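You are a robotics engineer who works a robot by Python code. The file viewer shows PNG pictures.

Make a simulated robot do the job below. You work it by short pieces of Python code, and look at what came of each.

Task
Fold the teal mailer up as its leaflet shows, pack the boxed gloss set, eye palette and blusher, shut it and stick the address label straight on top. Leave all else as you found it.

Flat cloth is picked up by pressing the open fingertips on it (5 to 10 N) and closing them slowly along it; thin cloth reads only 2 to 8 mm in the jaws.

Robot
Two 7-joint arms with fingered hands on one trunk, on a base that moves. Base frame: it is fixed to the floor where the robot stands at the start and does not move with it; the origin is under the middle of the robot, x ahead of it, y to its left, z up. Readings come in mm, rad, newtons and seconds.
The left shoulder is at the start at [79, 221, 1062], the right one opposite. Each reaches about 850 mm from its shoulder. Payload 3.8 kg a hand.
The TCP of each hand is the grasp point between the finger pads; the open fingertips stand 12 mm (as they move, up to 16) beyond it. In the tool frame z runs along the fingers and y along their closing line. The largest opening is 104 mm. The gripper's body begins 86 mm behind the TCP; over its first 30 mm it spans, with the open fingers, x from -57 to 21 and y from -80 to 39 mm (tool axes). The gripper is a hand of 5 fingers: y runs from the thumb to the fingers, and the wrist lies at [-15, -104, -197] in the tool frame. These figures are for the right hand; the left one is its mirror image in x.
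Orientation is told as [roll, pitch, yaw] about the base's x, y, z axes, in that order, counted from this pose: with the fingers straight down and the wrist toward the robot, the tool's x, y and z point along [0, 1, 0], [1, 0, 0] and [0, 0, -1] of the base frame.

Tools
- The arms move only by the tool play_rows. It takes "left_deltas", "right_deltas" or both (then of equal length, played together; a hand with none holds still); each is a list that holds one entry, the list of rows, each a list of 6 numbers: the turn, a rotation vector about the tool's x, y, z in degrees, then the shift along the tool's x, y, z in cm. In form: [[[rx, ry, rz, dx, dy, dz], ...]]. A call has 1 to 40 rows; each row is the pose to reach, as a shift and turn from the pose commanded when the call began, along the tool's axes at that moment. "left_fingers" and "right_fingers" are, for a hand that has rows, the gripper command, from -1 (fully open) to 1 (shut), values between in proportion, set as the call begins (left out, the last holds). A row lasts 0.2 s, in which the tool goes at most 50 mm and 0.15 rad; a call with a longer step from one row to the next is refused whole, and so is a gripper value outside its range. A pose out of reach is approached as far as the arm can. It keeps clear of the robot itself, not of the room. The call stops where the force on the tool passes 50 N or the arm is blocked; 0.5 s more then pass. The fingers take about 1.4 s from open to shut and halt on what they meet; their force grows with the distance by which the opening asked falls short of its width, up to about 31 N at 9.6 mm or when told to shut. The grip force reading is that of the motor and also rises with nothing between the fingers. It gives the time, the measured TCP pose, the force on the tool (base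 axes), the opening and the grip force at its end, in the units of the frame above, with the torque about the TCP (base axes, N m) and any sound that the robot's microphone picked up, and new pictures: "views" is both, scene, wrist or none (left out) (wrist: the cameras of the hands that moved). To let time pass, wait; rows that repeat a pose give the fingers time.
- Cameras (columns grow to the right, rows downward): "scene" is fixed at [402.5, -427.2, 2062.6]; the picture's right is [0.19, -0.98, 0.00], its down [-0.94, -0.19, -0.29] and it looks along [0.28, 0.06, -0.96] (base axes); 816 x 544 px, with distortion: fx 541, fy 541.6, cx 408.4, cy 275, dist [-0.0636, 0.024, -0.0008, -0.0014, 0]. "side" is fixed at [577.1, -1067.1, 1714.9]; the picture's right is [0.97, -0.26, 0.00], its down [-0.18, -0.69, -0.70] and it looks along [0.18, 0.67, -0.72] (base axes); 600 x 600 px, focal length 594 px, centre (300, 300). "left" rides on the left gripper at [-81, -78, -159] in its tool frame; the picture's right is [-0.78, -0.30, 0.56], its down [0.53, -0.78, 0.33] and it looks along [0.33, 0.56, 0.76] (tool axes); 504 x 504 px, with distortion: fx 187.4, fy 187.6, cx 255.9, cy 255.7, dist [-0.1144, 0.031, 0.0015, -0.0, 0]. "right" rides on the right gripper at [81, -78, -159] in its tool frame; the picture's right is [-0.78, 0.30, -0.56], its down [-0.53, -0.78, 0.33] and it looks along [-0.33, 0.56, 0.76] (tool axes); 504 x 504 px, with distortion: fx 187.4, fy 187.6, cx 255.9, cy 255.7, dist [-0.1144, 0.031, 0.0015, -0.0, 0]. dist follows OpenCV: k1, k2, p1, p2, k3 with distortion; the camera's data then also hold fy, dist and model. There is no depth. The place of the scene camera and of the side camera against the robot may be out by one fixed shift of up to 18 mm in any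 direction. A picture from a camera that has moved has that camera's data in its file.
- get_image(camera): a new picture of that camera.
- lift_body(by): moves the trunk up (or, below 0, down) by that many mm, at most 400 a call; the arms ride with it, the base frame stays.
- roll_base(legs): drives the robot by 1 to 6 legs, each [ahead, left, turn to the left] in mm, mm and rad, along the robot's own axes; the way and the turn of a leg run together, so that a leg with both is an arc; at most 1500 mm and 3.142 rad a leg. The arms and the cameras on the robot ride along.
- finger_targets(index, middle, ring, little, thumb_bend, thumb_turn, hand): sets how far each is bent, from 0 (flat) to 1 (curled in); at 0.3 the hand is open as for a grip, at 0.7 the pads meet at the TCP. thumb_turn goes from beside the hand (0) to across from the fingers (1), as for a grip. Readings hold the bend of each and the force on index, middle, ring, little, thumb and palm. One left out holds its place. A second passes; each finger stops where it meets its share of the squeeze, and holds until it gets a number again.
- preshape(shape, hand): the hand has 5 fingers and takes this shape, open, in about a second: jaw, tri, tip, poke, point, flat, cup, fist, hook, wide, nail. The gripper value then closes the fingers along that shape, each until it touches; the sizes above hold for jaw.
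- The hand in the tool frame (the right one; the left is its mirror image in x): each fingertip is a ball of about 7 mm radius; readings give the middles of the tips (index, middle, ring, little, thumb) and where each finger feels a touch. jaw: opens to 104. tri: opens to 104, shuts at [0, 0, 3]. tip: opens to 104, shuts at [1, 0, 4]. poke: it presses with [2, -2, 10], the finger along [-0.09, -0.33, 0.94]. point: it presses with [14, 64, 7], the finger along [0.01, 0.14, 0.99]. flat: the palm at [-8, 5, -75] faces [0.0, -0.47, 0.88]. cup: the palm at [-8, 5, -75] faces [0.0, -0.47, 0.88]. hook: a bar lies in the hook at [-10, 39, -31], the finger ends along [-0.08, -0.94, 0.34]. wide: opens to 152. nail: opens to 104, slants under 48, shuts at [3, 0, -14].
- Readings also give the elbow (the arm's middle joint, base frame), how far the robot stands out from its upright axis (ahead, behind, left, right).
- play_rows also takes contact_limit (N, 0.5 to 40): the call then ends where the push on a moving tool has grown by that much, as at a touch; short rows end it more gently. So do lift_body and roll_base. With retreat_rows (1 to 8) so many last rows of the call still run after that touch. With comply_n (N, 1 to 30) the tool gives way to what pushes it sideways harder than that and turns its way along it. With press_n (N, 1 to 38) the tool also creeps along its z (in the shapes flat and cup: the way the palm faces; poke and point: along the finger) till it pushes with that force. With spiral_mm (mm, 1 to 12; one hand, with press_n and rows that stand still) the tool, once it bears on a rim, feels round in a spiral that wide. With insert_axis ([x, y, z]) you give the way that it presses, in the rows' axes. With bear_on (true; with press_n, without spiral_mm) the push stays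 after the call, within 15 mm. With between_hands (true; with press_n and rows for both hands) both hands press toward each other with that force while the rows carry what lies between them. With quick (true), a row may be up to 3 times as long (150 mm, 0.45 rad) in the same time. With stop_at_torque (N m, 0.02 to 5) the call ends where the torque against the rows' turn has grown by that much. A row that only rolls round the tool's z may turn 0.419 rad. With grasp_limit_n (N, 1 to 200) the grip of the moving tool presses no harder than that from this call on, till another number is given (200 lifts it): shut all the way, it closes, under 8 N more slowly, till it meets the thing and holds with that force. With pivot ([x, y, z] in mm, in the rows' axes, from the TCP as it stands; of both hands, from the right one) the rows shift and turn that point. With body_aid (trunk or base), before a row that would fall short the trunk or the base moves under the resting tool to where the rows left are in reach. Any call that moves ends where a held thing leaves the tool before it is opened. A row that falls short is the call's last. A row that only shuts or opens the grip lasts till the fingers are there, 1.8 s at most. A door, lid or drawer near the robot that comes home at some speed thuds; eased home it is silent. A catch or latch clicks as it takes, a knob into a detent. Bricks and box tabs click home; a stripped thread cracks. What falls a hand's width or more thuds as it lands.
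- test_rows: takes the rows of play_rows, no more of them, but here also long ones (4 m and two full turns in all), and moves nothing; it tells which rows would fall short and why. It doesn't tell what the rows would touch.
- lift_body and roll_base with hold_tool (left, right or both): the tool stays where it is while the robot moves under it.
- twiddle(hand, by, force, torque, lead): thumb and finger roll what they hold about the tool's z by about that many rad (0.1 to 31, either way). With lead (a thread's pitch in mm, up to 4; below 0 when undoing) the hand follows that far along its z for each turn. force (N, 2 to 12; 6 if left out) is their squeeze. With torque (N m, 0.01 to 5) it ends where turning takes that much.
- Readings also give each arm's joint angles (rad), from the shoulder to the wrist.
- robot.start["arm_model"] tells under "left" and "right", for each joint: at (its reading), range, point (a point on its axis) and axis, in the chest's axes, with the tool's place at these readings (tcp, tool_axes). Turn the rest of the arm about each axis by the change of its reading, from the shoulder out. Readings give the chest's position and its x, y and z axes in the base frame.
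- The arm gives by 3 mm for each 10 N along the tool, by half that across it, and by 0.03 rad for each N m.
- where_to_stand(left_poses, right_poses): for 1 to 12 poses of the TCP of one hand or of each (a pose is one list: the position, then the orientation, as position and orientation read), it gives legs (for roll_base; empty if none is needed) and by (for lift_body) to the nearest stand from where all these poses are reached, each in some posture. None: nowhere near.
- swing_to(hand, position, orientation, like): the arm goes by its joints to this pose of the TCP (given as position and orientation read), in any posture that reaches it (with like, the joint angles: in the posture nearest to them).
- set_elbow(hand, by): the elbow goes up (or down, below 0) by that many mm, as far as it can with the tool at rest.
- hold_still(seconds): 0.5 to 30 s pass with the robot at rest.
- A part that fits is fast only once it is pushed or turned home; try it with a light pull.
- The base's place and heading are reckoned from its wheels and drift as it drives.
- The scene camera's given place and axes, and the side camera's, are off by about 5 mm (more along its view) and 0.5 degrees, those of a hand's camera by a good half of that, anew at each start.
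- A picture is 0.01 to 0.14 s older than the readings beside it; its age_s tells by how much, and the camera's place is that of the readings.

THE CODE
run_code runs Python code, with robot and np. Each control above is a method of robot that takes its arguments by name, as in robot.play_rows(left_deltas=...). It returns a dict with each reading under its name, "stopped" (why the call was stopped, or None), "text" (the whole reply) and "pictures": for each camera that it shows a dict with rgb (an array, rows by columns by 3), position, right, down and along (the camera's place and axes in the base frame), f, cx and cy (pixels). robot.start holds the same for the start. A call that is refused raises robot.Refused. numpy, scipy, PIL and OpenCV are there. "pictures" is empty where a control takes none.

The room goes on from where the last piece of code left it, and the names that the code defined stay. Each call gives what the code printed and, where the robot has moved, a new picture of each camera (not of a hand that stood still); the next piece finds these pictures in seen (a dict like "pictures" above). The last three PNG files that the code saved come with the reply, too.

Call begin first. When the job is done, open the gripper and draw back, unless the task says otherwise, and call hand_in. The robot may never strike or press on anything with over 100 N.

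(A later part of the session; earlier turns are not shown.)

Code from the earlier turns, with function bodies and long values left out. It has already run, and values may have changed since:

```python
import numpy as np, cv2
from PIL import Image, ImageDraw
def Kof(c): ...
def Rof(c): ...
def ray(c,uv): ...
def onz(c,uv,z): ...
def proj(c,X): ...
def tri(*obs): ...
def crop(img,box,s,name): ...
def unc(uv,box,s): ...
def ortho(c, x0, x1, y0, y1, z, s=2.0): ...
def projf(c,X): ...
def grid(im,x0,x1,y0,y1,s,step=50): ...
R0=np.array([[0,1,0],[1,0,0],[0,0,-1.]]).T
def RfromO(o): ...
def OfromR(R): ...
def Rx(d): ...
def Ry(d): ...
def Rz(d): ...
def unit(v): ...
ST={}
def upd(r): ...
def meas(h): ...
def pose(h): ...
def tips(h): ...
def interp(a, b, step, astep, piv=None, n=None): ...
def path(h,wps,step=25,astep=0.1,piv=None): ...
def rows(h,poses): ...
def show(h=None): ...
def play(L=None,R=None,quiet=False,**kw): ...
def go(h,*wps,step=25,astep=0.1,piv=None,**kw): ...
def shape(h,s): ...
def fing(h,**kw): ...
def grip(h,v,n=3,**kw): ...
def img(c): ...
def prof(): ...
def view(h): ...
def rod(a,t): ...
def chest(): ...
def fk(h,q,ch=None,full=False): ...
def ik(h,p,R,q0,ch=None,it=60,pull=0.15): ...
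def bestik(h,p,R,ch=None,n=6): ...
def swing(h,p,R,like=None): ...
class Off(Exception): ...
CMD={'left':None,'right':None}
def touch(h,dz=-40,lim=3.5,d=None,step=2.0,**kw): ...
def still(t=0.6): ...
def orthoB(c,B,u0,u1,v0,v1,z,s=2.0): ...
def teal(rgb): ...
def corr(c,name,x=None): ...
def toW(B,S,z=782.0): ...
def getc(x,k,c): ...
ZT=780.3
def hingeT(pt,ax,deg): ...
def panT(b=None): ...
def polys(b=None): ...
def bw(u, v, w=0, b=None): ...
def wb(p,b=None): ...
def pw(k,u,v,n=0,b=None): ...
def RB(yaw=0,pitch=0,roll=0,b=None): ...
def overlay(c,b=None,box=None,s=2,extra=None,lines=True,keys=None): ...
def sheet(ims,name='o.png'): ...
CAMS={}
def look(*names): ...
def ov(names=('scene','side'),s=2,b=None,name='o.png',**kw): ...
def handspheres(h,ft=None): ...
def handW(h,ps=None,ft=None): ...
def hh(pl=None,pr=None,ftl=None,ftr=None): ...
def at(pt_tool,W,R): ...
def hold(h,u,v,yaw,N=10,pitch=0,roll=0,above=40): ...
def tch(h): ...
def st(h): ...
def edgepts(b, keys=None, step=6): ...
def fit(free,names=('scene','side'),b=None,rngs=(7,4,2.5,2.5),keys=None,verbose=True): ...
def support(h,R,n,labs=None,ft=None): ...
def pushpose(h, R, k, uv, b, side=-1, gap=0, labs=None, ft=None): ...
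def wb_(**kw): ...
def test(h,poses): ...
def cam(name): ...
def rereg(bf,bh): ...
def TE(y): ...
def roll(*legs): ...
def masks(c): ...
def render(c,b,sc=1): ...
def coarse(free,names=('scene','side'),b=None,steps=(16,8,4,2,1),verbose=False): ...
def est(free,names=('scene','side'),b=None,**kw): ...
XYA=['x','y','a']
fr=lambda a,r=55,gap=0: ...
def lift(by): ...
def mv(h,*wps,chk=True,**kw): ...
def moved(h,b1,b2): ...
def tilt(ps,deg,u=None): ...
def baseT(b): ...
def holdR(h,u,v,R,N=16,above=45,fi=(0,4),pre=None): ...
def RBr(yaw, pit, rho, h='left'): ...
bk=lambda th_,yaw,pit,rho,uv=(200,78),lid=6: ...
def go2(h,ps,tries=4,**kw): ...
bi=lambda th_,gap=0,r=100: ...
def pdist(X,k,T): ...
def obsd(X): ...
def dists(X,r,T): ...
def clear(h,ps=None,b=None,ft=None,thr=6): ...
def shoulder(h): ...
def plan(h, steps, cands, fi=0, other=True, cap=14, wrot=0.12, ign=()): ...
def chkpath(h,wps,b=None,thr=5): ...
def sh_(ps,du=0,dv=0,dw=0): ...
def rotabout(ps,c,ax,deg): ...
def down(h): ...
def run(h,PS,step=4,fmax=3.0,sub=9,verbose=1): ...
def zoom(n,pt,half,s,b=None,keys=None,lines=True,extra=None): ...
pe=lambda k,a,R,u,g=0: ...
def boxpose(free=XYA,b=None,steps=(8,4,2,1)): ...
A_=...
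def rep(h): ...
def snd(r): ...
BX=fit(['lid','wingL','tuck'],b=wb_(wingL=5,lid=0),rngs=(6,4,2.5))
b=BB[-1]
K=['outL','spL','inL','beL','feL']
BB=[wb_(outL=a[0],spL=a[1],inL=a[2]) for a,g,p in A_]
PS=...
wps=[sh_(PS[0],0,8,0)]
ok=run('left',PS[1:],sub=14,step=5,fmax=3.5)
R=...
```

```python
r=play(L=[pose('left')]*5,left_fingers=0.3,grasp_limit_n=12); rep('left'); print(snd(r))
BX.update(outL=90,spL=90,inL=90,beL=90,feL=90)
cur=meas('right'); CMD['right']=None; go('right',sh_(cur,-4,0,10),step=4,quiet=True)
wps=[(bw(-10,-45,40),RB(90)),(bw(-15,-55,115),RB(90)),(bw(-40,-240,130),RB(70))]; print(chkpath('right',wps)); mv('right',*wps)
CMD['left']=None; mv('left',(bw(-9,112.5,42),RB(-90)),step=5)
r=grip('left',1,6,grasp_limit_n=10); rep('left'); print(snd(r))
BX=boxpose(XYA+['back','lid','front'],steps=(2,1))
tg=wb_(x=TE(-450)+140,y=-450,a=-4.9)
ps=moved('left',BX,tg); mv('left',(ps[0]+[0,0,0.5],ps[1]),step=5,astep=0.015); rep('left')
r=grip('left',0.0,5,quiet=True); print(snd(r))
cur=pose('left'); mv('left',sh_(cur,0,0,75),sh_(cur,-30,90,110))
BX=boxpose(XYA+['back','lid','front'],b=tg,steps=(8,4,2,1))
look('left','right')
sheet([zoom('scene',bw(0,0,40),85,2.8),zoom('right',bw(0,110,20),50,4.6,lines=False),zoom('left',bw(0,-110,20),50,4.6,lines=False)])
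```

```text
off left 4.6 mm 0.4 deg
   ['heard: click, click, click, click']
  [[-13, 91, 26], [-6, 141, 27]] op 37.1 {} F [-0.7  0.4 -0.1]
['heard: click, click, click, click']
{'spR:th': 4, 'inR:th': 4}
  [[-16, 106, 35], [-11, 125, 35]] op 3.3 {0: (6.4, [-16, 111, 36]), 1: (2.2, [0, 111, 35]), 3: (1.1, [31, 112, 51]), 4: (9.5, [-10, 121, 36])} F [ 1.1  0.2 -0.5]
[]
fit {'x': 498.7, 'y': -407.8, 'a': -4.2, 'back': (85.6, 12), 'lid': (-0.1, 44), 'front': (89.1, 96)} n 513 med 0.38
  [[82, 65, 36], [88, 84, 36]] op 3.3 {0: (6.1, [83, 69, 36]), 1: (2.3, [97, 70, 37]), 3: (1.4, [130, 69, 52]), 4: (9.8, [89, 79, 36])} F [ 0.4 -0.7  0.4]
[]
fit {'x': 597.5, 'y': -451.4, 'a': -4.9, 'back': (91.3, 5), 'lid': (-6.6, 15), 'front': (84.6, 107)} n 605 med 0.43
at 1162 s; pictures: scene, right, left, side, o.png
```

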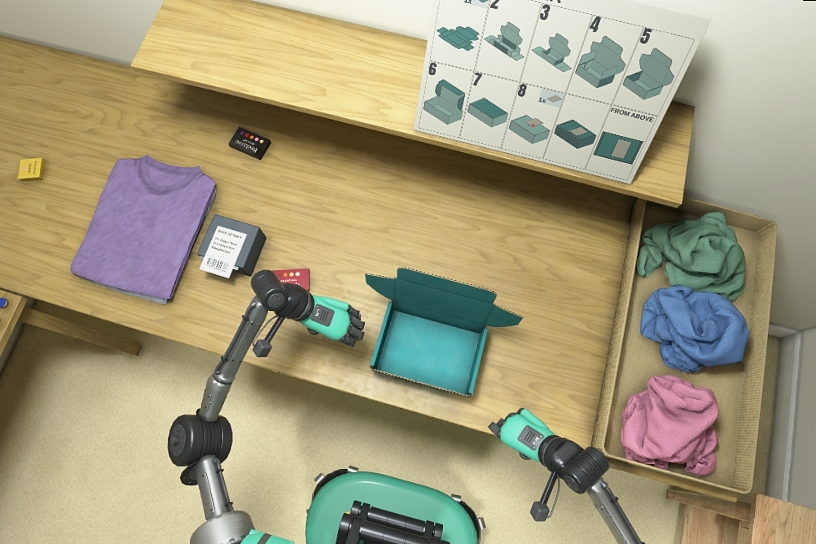

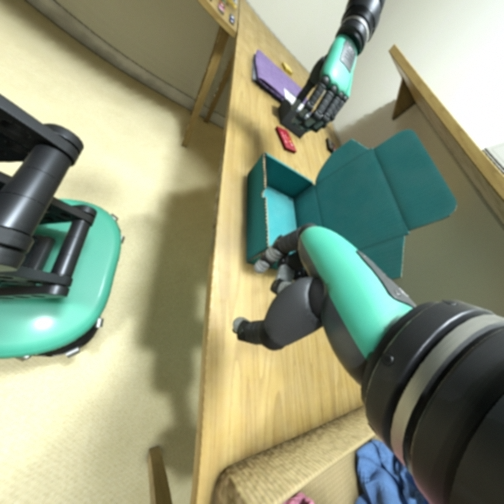

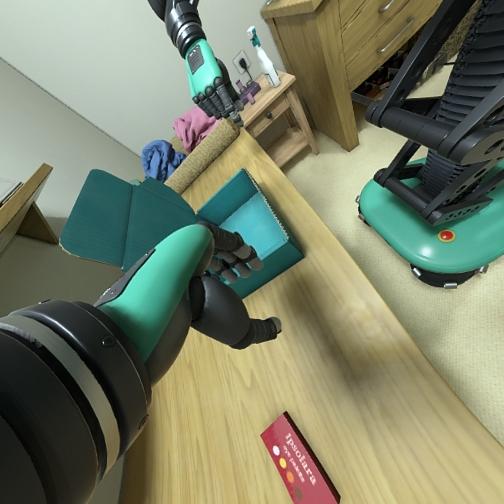

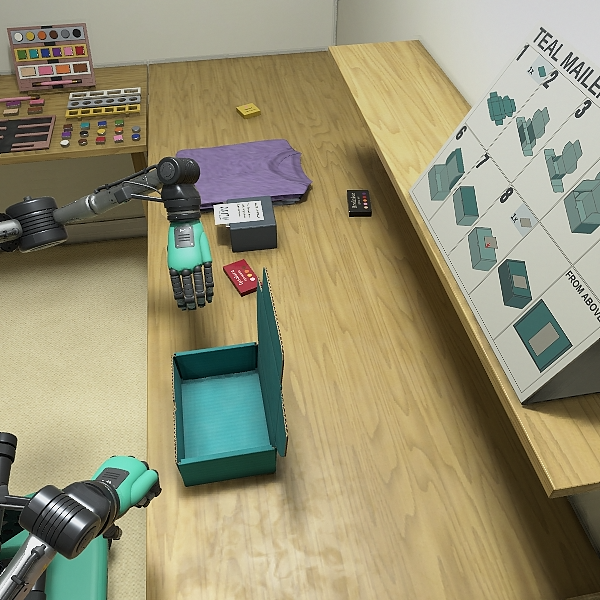

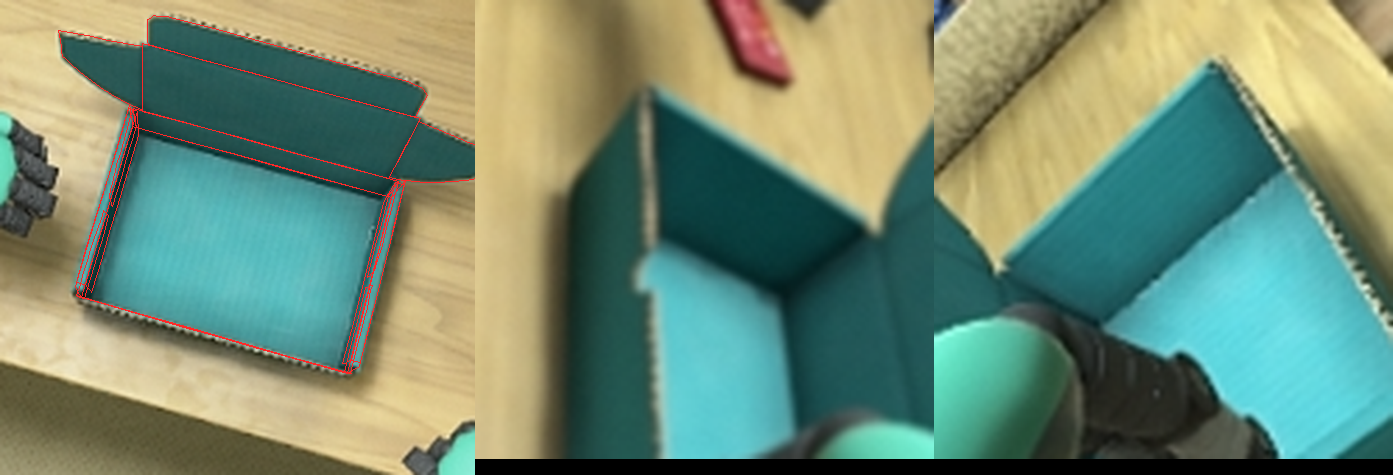

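```python
BX.update(back=87,lid=-2,front=87)
look('scene','side')
def orth(n,cx,cy,z,half=75,s=2.6,step=25):
    return grid(ortho(CAMS[n],cx-half,cx+half,cy-half,cy+half,z,s),cx-half,cx+half,cy-half,cy+half,s,step)
IT={}
for k,(a,b_) in {'gloss':((250,142),(359,201)),'pal':((289,280),(243,276)),'blush':((30,168),(248,109))}.items():
    X,e=tri((CAMS['scene'],a),(CAMS['side'],b_)); IT[k]=X; print(k,X,e)
W=Image.new('RGB',(390*3,780))
for i,k in enumerate(IT):
    for j,n in enumerate(('scene','side')): W.paste(orth(n,int(IT[k][0]),int(IT[k][1]),798),(390*i,390*j))
W.save('o.png')
for pit in (0,-10):
    r=robot.where_to_stand(left_poses=[[*map(float,IT['gloss'][:2]),795.0,0.0,float(np.radians(pit)),-0.17]]); print({k:v for k,v in r.items() if k in('legs','by')})
print(ST['trunk travel left (down, up)'],ST['chest position'],ST['robot x, y, heading'])
```

```text
gloss [1056.2  121.3  792.4] 0.6553392322533133
pal [702.6 -79.7 788.1] 0.5238199941937778
blush [876.4 704.9 780.7] 1.2327195680169352
{'legs': [[300.0, 300.0, 0.0]], 'by': -100.0}
{'legs': [[300.0, 225.0, 0.0]], 'by': -100.0}
[-188.0, 269.0] [48.3, -447.2, 1112.0] [20.8, -443.3, -0.065]
at 1162 s; pictures: scene, side, o.png
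```

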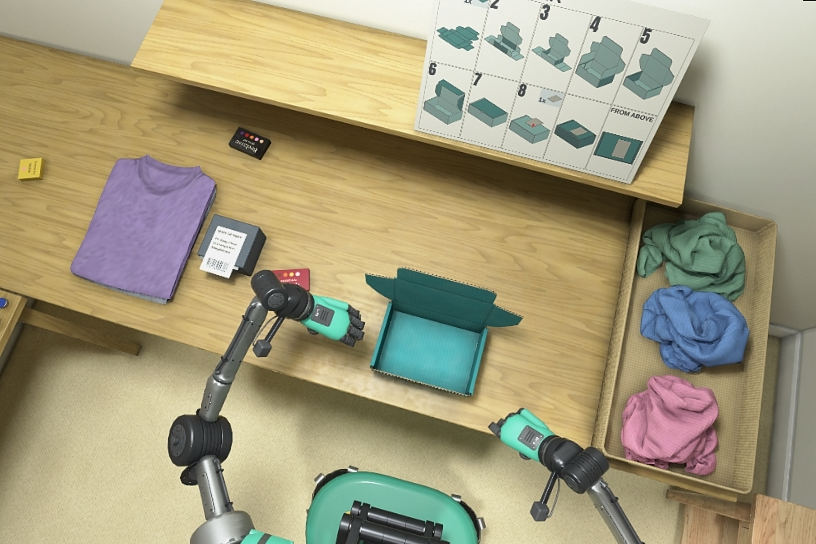

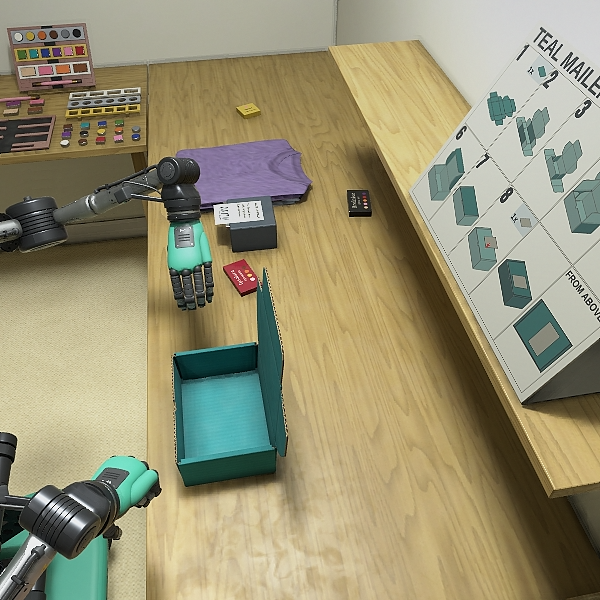

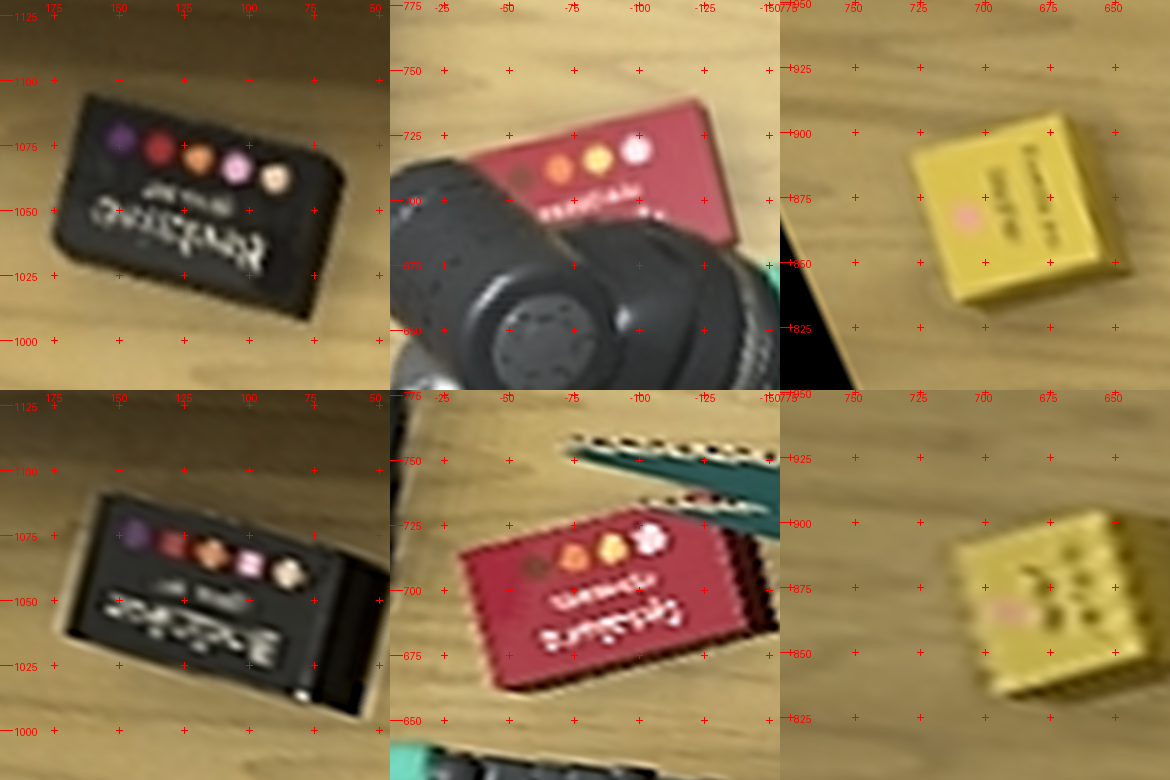

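```python
look('scene','side','left','right')
sheet([overlay(CAMS['scene'],box=(290,450,500,544),s=2.5,lines=False),overlay(CAMS['side'],box=(0,410,120,600),s=2.5,lines=False),overlay(CAMS['left'],box=(340,0,504,290),s=1.7,lines=False),overlay(CAMS['right'],box=(0,100,140,370),s=1.8,lines=False)])
```

```text
at 1162 s; pictures: o.png
```

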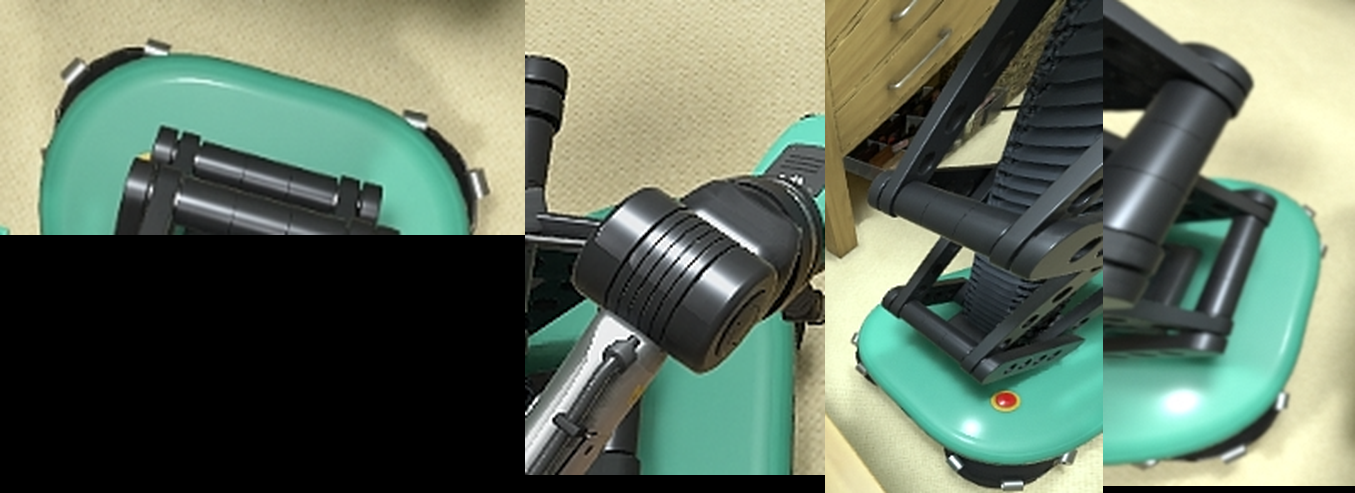

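```python
print(tri((CAMS['scene'],(344,522)),(CAMS['side'],(6,437)),(CAMS['right'],(67,132))))
print(tri((CAMS['scene'],(354,508)),(CAMS['right'],(87,210))))
print(ST['robot x, y, heading'],ST['stands out'])
for p,pit in (([1052,122,792],-8),):
  for yaw in (-13.5,):
    R=Rz(yaw)@Ry(pit)@R0; print('wrist',np.array(p)+R@[15,-104,-197],'shoulder',shoulder('left'))
```

```text
(array([ 174.5, -331.8,  720.2]), np.float64(5.4342727465334315))
(array([ 169.1, -328.9,  450.7]), np.float64(2.0093325859279623))
[20.8, -443.3, -0.065] [602.0, 345.0, 486.0, 567.0]
wrist [928.7 167.  972.6] shoulder [ 101.4 -229.1 1104.6]
at 1162 s; pictures: none, as the robot has not moved
```

```python
def rb(a,l,z):
    x,y,hd=ST['robot x, y, heading']; return np.array([x+a*np.cos(hd)-l*np.sin(hd),y+a*np.sin(hd)+l*np.cos(hd),z])
def Rr(yaw=0,pit=0,roll=0): return Rz(np.degrees(ST['robot x, y, heading'][2])+yaw)@Ry(pit)@Rx(roll)@R0
shape('right','fist')
for p,R in ((rb(140,-400,620),Rr(20,20)),(rb(120,-420,640),Rr(40,10)),(rb(150,-380,600),Rr(10,30))):
    q,e,mg=ik('right',p,R,ST['right_joint angles']); print(np.degrees(q).round(),round(e),round(mg),fk('right',q,None,True)[2][3].round())
wps=[(rb(330,-380,850),Rr(50,5)),(rb(240,-400,700),Rr(30,15)),(rb(140,-400,620),Rr(20,20))]
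print(test('right',wps)[:300])
```

```text
[  36.  106. -102.  126.  -10.  -15.   77.] 0 18 [  28. -957. 1149.]
[  77.  124. -134.  121.  124.  -14.  -92.] 0 13 [ -85. -915. 1145.]
[ 15.  98. -77. 125.  23. -28.  62.] 0 19 [  61. -964. 1116.]
every row is in reach
right fingertips at the last pose, as now bent (base frame): [[145.0, -842.0, 676.0], [148.0, -857.0, 676.0], [150.0, -873.0, 679.0], [156.0, -884.0, 684.0], [152.0, -824.0, 632.0]]
at 1164 s; pictures: scene, right, side
```

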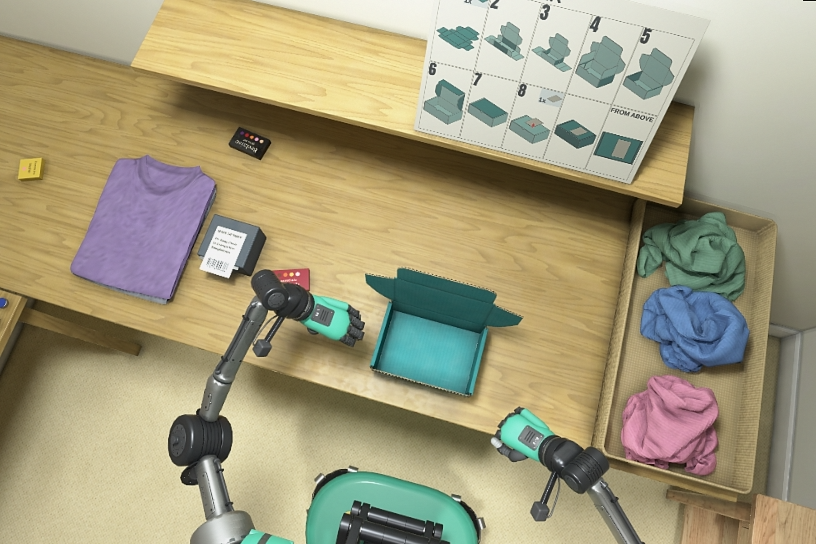

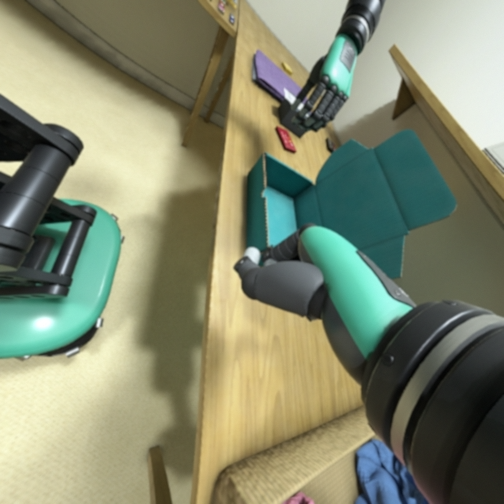

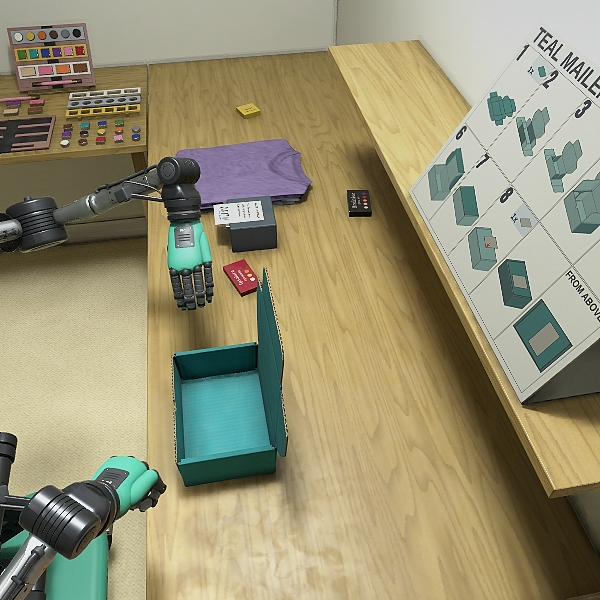

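```python
PARKR=lambda: [(rb(330,-380,850),Rr(50,5)),(rb(240,-400,700),Rr(30,15)),(rb(130,-400,620),Rr(20,20))]
cur=pose('right'); mv('right',(cur[0]+[-70,-30,0],cur[1]),*PARKR())
mv('left',(rb(500,290,1020),Rr(-25,-15))); grip('left',-1,4,quiet=True); show(); print(ST['stands out'])
def driveto(x,y,hd=None,first='left'):
    X,Y,H=ST['robot x, y, heading']; dx,dy=x-X,y-Y
    a=dx*np.cos(H)+dy*np.sin(H); l=-dx*np.sin(H)+dy*np.cos(H)
    legs=[[0,l,0],[a,0,0]] if first=='left' else [[a,0,0],[0,l,0]]
    legs=[g for g in legs if abs(g[0])+abs(g[1])>3]
    if hd is not None and abs(hd-H)>0.01: legs.append([0,0,hd-H])
    return roll(*[[float(v) for v in g] for g in legs])
driveto(240,-70); show(); print(ST['stands out'],ST['chest position'])
```

```text
L p [ 537.5 -184.8 1019.4] o [  0.1 -15.  -28.8] F [0. 0. 0.] open 103.2 ff [0.1, 0.0, 0.1, 0.1, 0.0, 0.1] q [ 21  71  13 124  80 -68   7]
R p [ 122.8 -851.3  621.4] o [ 0.  20.1 16. ] F [ 0.1  0.4 -0.8] open 96.0 ff [0.0, 0.0, 0.0, 0.0, 0.0, 0.1] q [-36 115 -45 127 129  29 -46]
[570.0, 345.0, 574.0, 565.0]
roll None [240.8, -75.6, -0.061]
L p [ 757.2  190.3 1019.4] o [  0.1 -15.  -28.4] F [ 0.3 -0.6  0. ] open 103.2 ff [0.1, 0.0, 0.0, 0.0, 0.1, 0.0] q [ 21  71  13 124  80 -68   7]
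R p [ 346.5 -478.1  619.8] o [ 0.  20.1 16.4] F [0.7 0.3 0. ] open 96.0 ff [0.0, 0.0, 0.0, 0.0, 0.0, 0.0] q [-36 115 -45 127 129  29 -46]
[571.0, 359.0, 574.0, 565.0] [268.4, -74.0, 1111.7]
at 1179 s; pictures: scene, right, left, side
```

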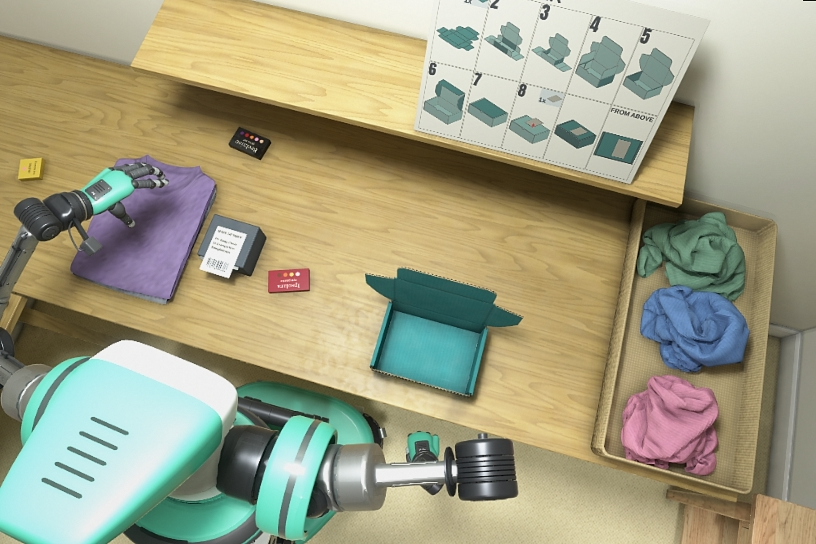

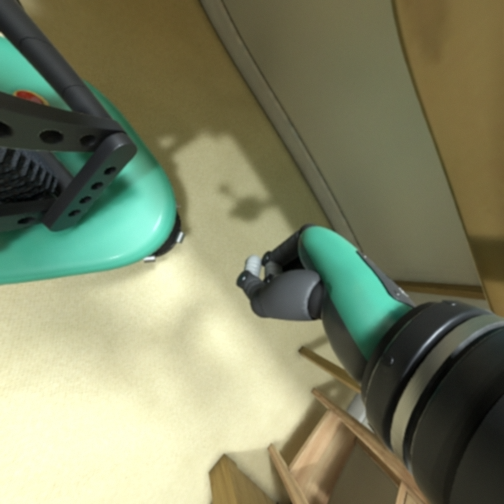

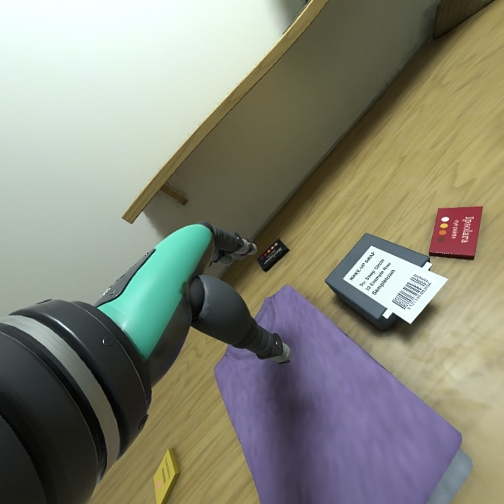

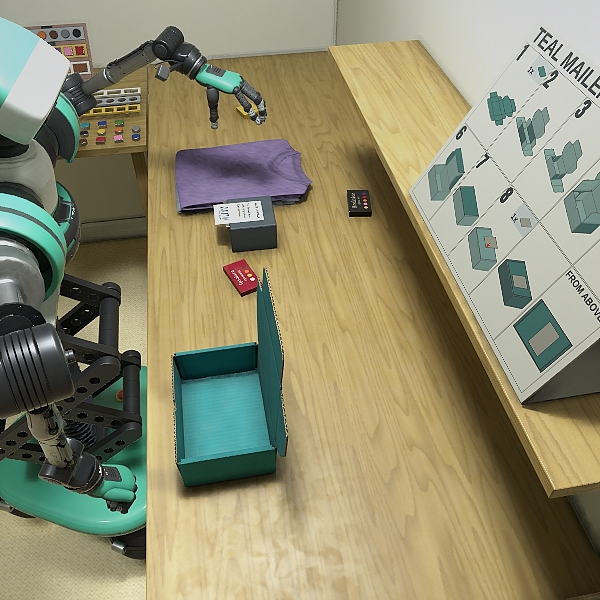

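```python
lift(-80); print(shoulder('left'))
Rg=Rz(-13.5)@Ry(-6)@R0
print(np.round(ik('left',np.array([1052,122,792.]),Rg,ST['left_joint angles'])[1:]))
mv('left',([960,140,900],Rg)); look('left'); c1=CAMS['left']
mv('left',([1020,130,850],Rg)); look('left'); c2=CAMS['left']; show('left')
W=Image.new('RGB',(390*2,390))
for i,c in enumerate((c1,c2)): CAMS['t']=c; W.paste(orth('t',1052,122,800),(390*i,0))
W.save('o.png')
```

```text
lift None [302.1, -76.4, 1023.4]
[ 353.1  142.  1011.3]
[ 0. 49.]
L p [1020.5  129.5  849.7] o [ -0.2  -6.  -13.3] F [-0.4 -0.6  0.6] open 103.2 ff [0.0, 0.0, 0.0, 0.0, 0.0, 0.0] q [ 84  32 -38  68  47 -71   8]
at 1184 s; pictures: scene, right, left, side, o.png
```

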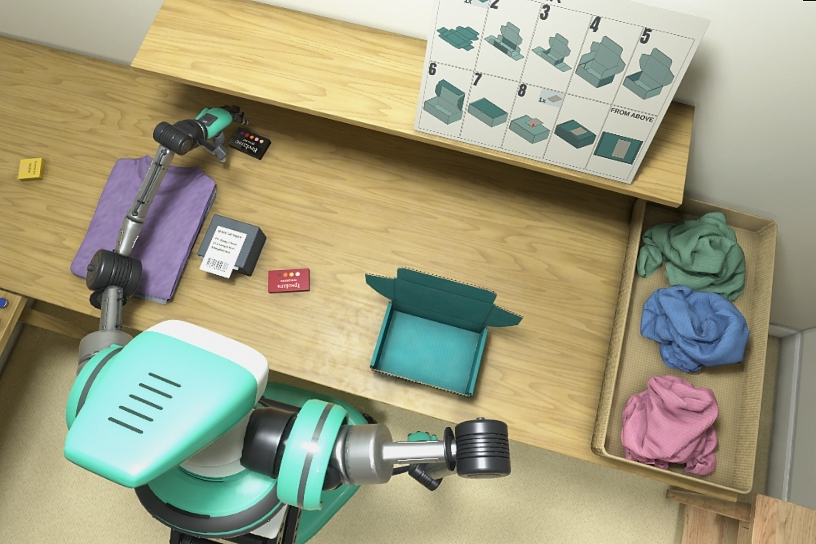

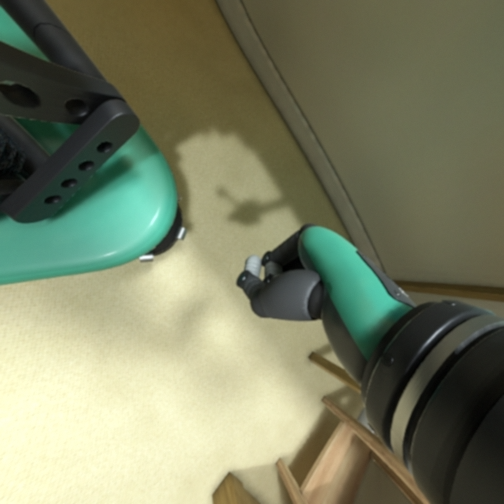

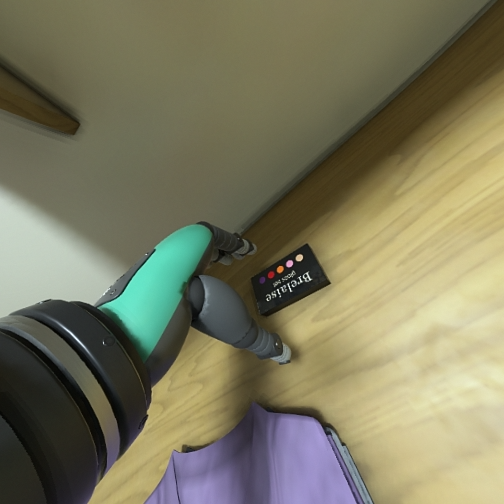

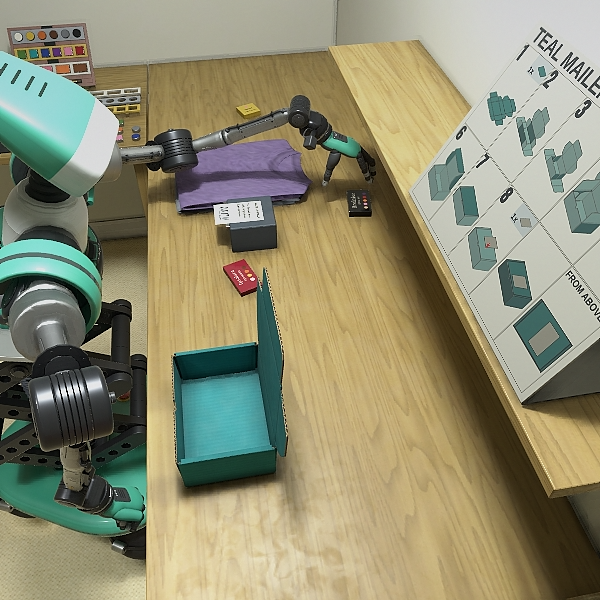

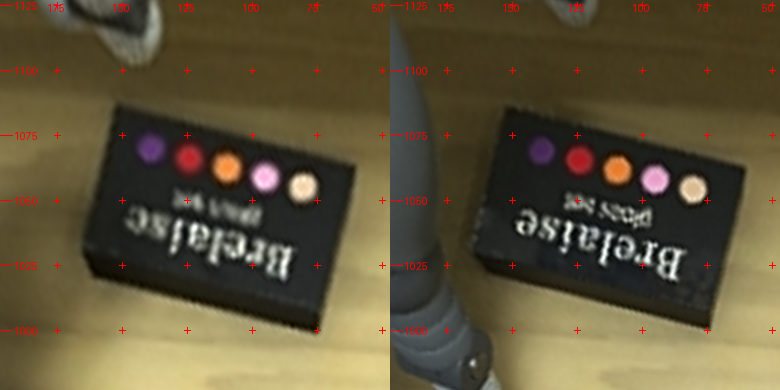

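```python
def pick(h,c,yaw,zt=14.5,open_=-0.75,N=12,dx=4,up=90,pit=0):
    R=Rz(yaw)@Ry(pit)@R0; p=np.array([c[0],c[1],ZT+zt])-R@np.array([dx if h=='left' else -dx,0,0])
    mv(h,(p+[0,0,45],R),**{h+'_fingers':open_})
    r=go(h,(p,R),step=4,contact_limit=4); print('down',r['stopped'],meas(h)[0])
    r=grip(h,1,7,grasp_limit_n=N); print(ST[h+'_opening'],ST[h+'_finger forces'])
    p2,R2=pose(h); go(h,(p2+[0,0,20],R2),step=5); mv(h,(p2+[0,0,up],R2)); still(); print(ST[h+'_opening'],ST[h+'_finger forces'],ST[h+'_wrist_force'])
    return p2
gp=pick('left',(1047,113),-14.5,up=70); GZ=gp[2]-ZT
mv('left',([930,150,920],Rz(-20)@R0))
```

```text
down None [1045.7  110.1  795.3]
51.8 [7.1, 3.1, 1.7, 0.1, 11.8, 0.0]
50.8 [6.8, 3.1, 1.6, 0.0, 11.4, 0.0] [-0.5, -0.8, -1.5]
at 1195 s; pictures: scene, left, side
```

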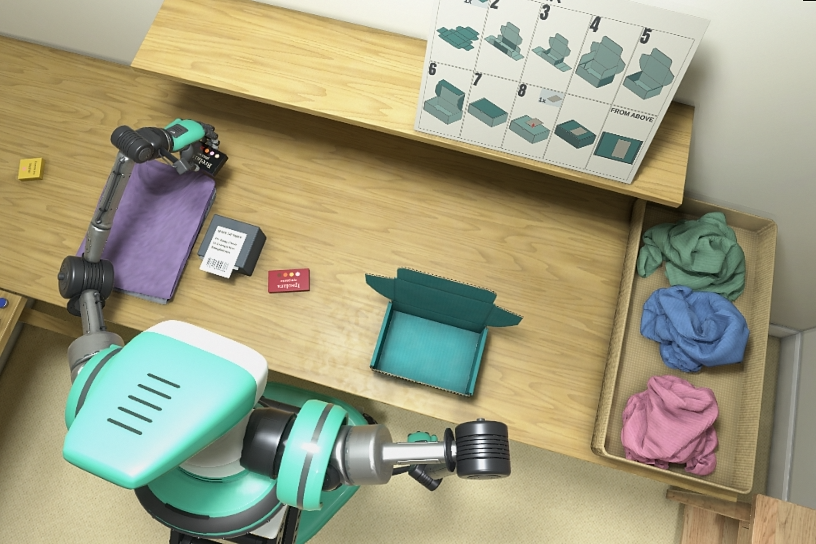

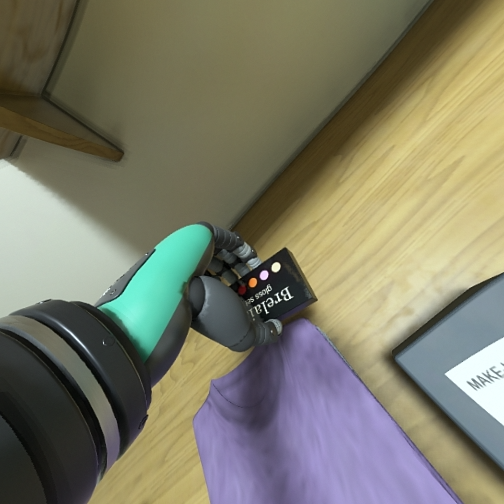

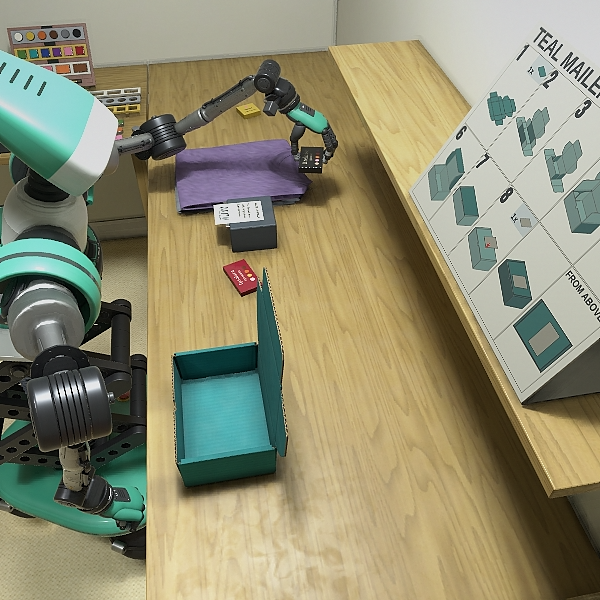

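```python
lift(80)
mv('left',(rb(530,270,990),Rr(-50,0)))
driveto(100,-340,first='ahead')
mv('left',(bw(-30,230,170),RB(-85)))
def register(free=(),hands=('left',)):
    global BX
    look('scene','side',*hands)
    bf=fit(XYA+list(free),b=coarse(XYA,steps=(4,2,1)),rngs=(5,3,2.5))
    bh=fit(XYA,hands,b=coarse(XYA,hands,b=bf,steps=(4,2,1)),rngs=(6,4,2.5))
    return bf,bh
bf,bh=register(['back','lid','front']); print(ST['left_opening'])
sheet([overlay(CAMS['left'],bf,s=1.8),overlay(CAMS['left'],bh,s=1.8)])
```

```text
lift None [269.9, -74.2, 1110.3]
roll None [108.2, -338.2, -0.061]
fit {'x': 597.3, 'y': -451.5, 'a': -4.9, 'back': (91.2, 5), 'lid': (-6.4, 17), 'front': (84.7, 108)} n 612 med 0.44
fit {'x': 603.1, 'y': -462.4, 'a': -5.2} n 176 med 0.17
50.2
at 1203 s; pictures: scene, right, left, side, o.png
```

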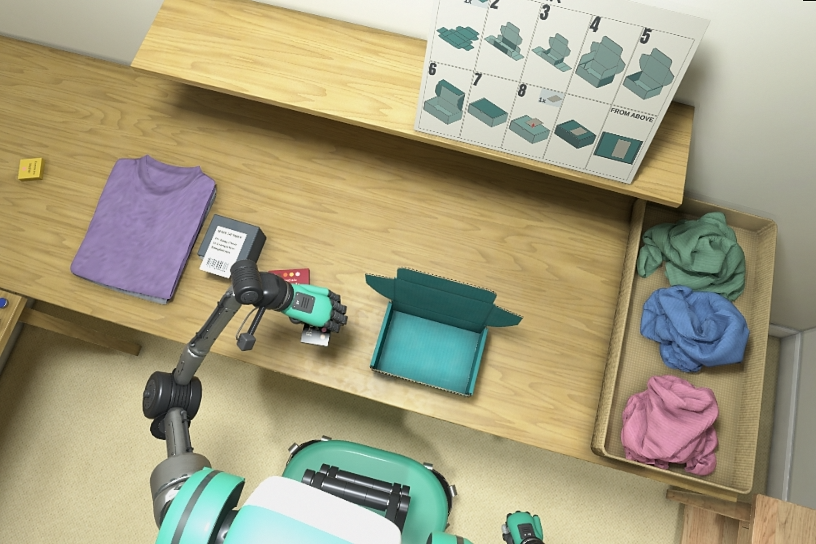

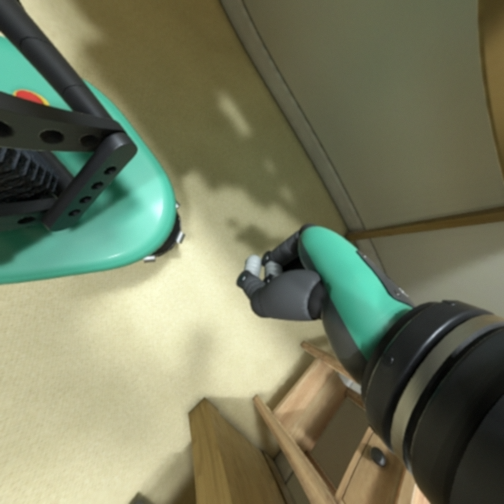

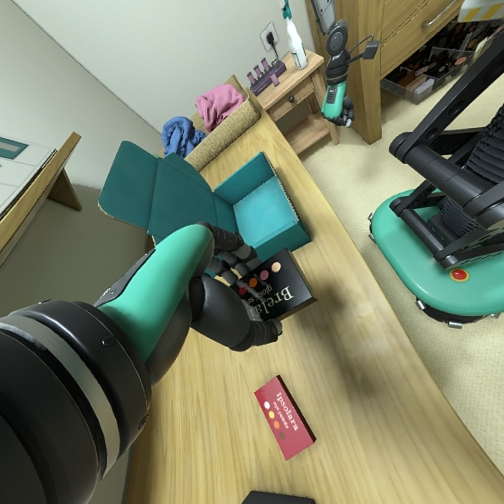

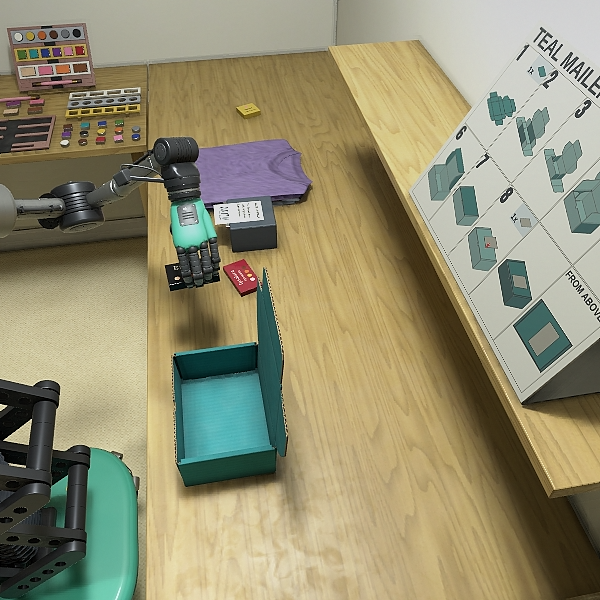

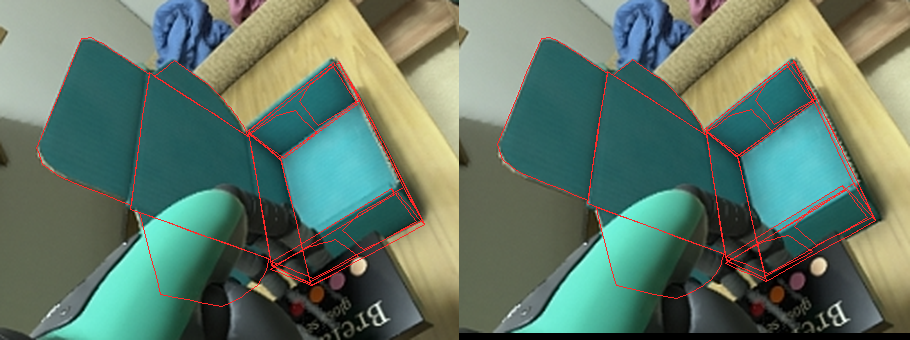

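```python
src=open('lib6.py').read()
src=src.replace("idx=np.where((v[:,0]>0.11)&(v[:,-1]<-0.05))[0]","m=render(c,b); pr=u+n*1.6; sil=map_coordinates(m.astype(float),[pr[:,1],pr[:,0]],order=1,cval=1)<0.3\n            idx=np.where((v[:,0]>0.11)&(v[:,-1]<-0.05)&sil)[0]")
open('lib6.py','w').write(src); exec(src)
BX.update(x=597.3,y=-451.5,back=88,lid=-3,front=87,outL=89,outR=89,wingL=0,wingR=0)
bf=fit(XYA+['back','lid','front','tuck','wingL','wingR'],rngs=(5,3,2.5,2.5))
bh=fit(XYA,('left',),b=bf,rngs=(6,4,2.5))
BX=dict(bf); BX.update(x=(bf['x']+bh['x'])/2,y=(bf['y']+bh['y'])/2)
R=RB(-90)
wps=[(bw(-15,120,130),R),(bw(-5,-40,125),R),(bw(4,-42,45),R)]; print(chkpath('left',wps))
mv('left',*wps)
r=go('left',(bw(4,-42,GZ-3),R),step=2,contact_limit=3.5); rep('left'); print(r['stopped'],wb(meas('left')[0]))
```

```text
fit {'x': 597.4, 'y': -452.0, 'a': -4.9, 'back': (89.4, 0), 'lid': (-3.5, 3), 'front': (84.6, 107), 'tuck': (0.6, 83), 'wingL': (-1.0, 45), 'wingR': (0.7, 51)} n 575 med 0.33
fit {'x': 602.6, 'y': -461.3, 'a': -4.9} n 164 med 0.22
{}
  STOPPED: stopped in row 16 (left hand): the force on the tool changed by as much as was asked; the commanded pose now lies on the row's line, as far along as the tool got
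  [[-3, -72, 13], [3, -4, 14]] op 50.7 {0: (6.9, [-2, -67, 13]), 1: (3.1, [14, -67, 13]), 2: (1.3, [31, -66, 17]), 4: (11.2, [2, -9, 13])} F [ 0.8 -0.5  0.3]
stopped in row 16 (left hand): the force on the tool changed by as much as was asked; the commanded pose now lies on the row's line, as far along as the tool got [  3.6 -40.1  16.6]
at 1211 s; pictures: scene, left, side
```

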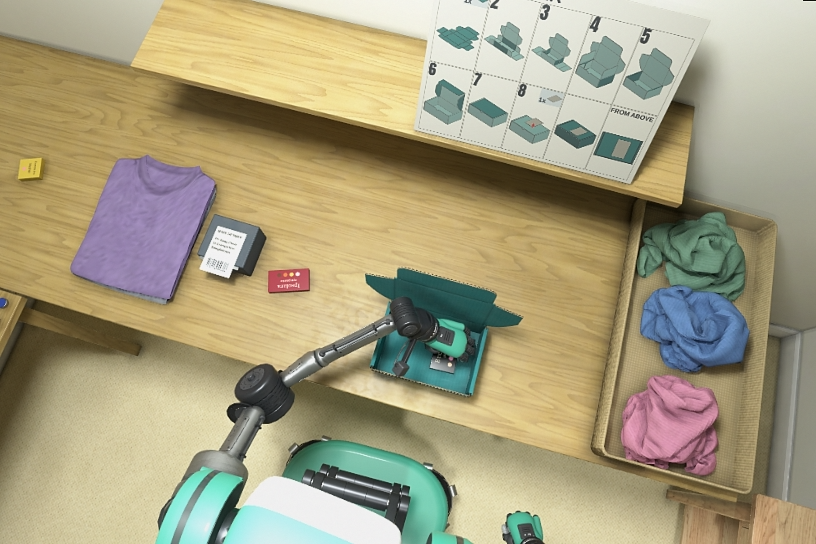

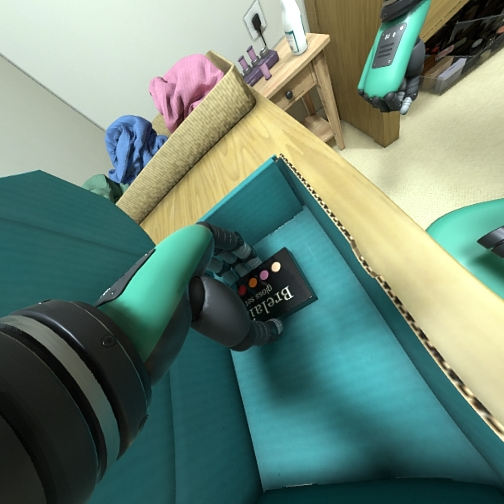

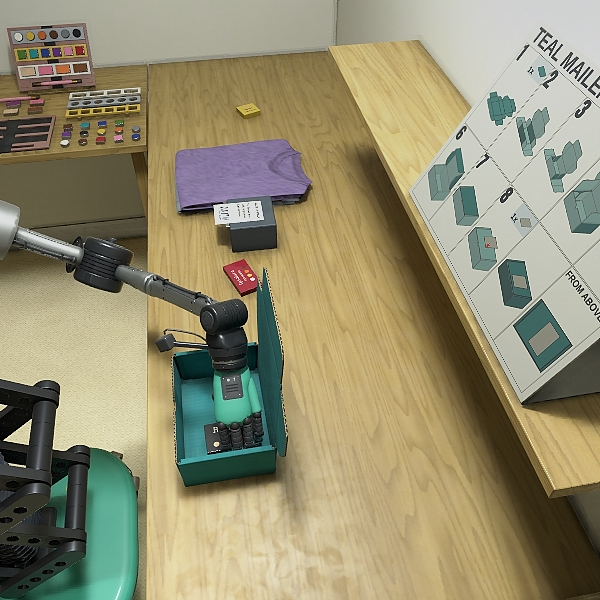

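```python
r=grip('left',-0.4,5,quiet=True); print(ST['left_opening'],snd(r))
cur=pose('left'); go('left',sh_(cur,0,0,25),step=5)
mv('left',sh_(cur,-8,5,110),(bw(-25,150,140),RB(-85)),([640,-120,920],Rz(-25)@R0))
look('left'); c1=CAMS['left']
mv('left',([680,-80,860],Rz(15)@R0),left_fingers=-0.75); look('left'); c2=CAMS['left']; show('left')
W=Image.new('RGB',(390*2,390))
for i,c in enumerate((c1,c2)): CAMS['t']=c; W.paste(orth('t',700,-85,794),(390*i,0))
W.save('o.png')
```

```text
71.6 []
L p [680.6 -79.6 860.5] o [ 0.3  0.  15.2] F [ 0.1 -0.5 -0.3] open 90.7 ff [0.1, 0.0, 0.0, 0.0, 0.0, 0.0] q [ 41  48 -25 112  31 -90  48]
at 1222 s; pictures: scene, left, side, o.png
```

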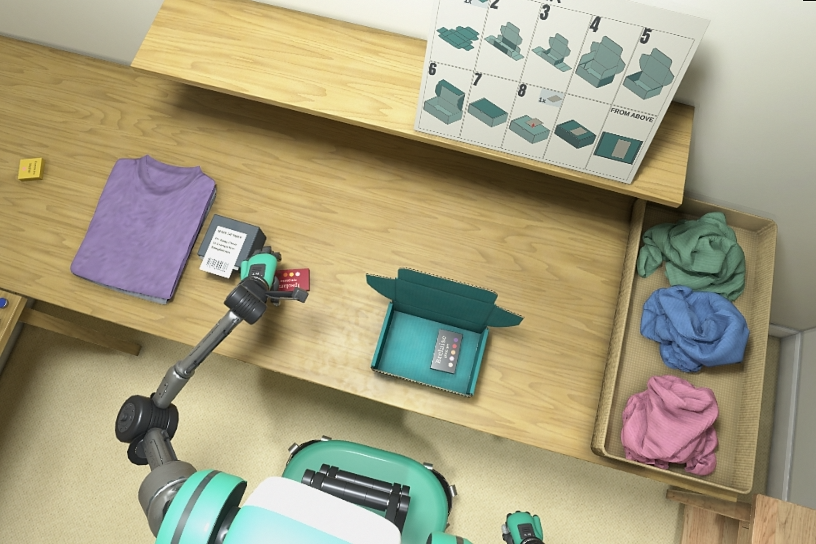

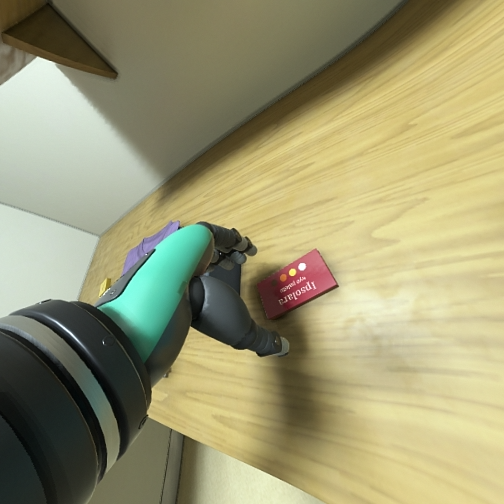

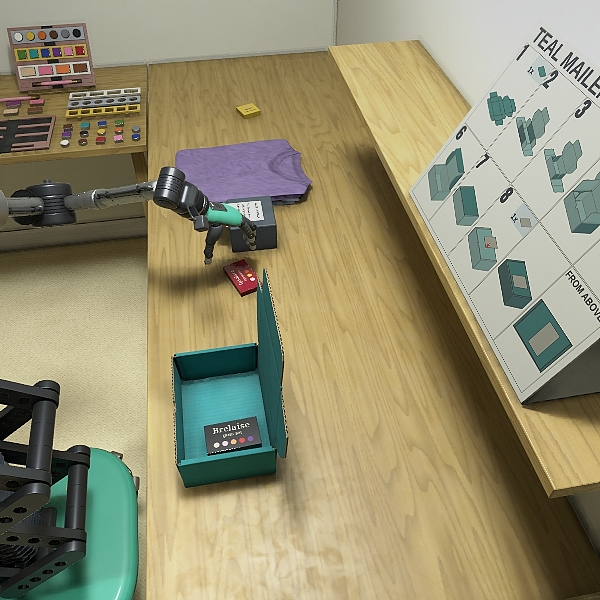

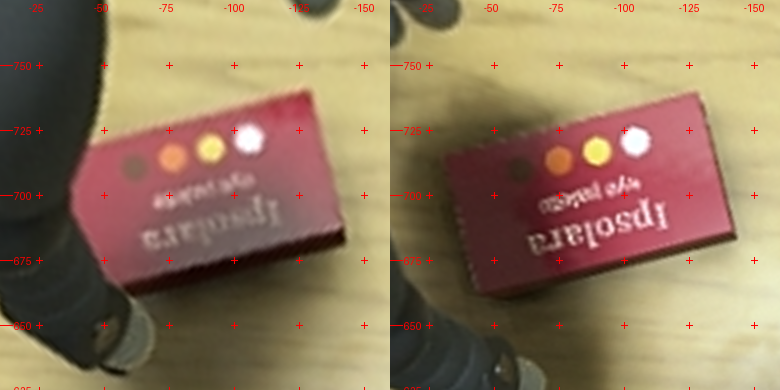

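```python
gp=pick('left',(701,-86),14,zt=12.5,up=110); GZ=gp[2]-ZT
R=RB(-90)
wps=[([620,-160,920],Rz(-40)@R0),(bw(-15,130,135),R),(bw(-3,44,125),R),(bw(4,42,45),R)]; print(chkpath('left',wps))
if 45<ST['left_opening']<58:
    mv('left',*wps); print(ST['left_opening'])
    r=go('left',(bw(4,42,GZ-3),R),step=2,contact_limit=3.5,quiet=True); rep('left'); print(bool(r['stopped']),wb(meas('left')[0]))
```

```text
down None [704.3 -88.7 792.7]
47.0 [6.4, 3.7, 1.8, 0.1, 11.8, 0.0]
46.6 [6.2, 3.4, 2.2, 0.0, 11.7, 0.1] [-0.2, -0.6, -0.5]
{}
47.0
  [[-2, 14, 10], [3, 79, 11]] op 47.4 {0: (6.8, [-1, 18, 10]), 1: (3.0, [15, 20, 11]), 2: (2.2, [33, 20, 14]), 4: (11.7, [3, 74, 11])} F [-0.8 -0.3  0.2]
True [ 4.2 43.3 14.3]
at 1243 s; pictures: scene, left, side
```

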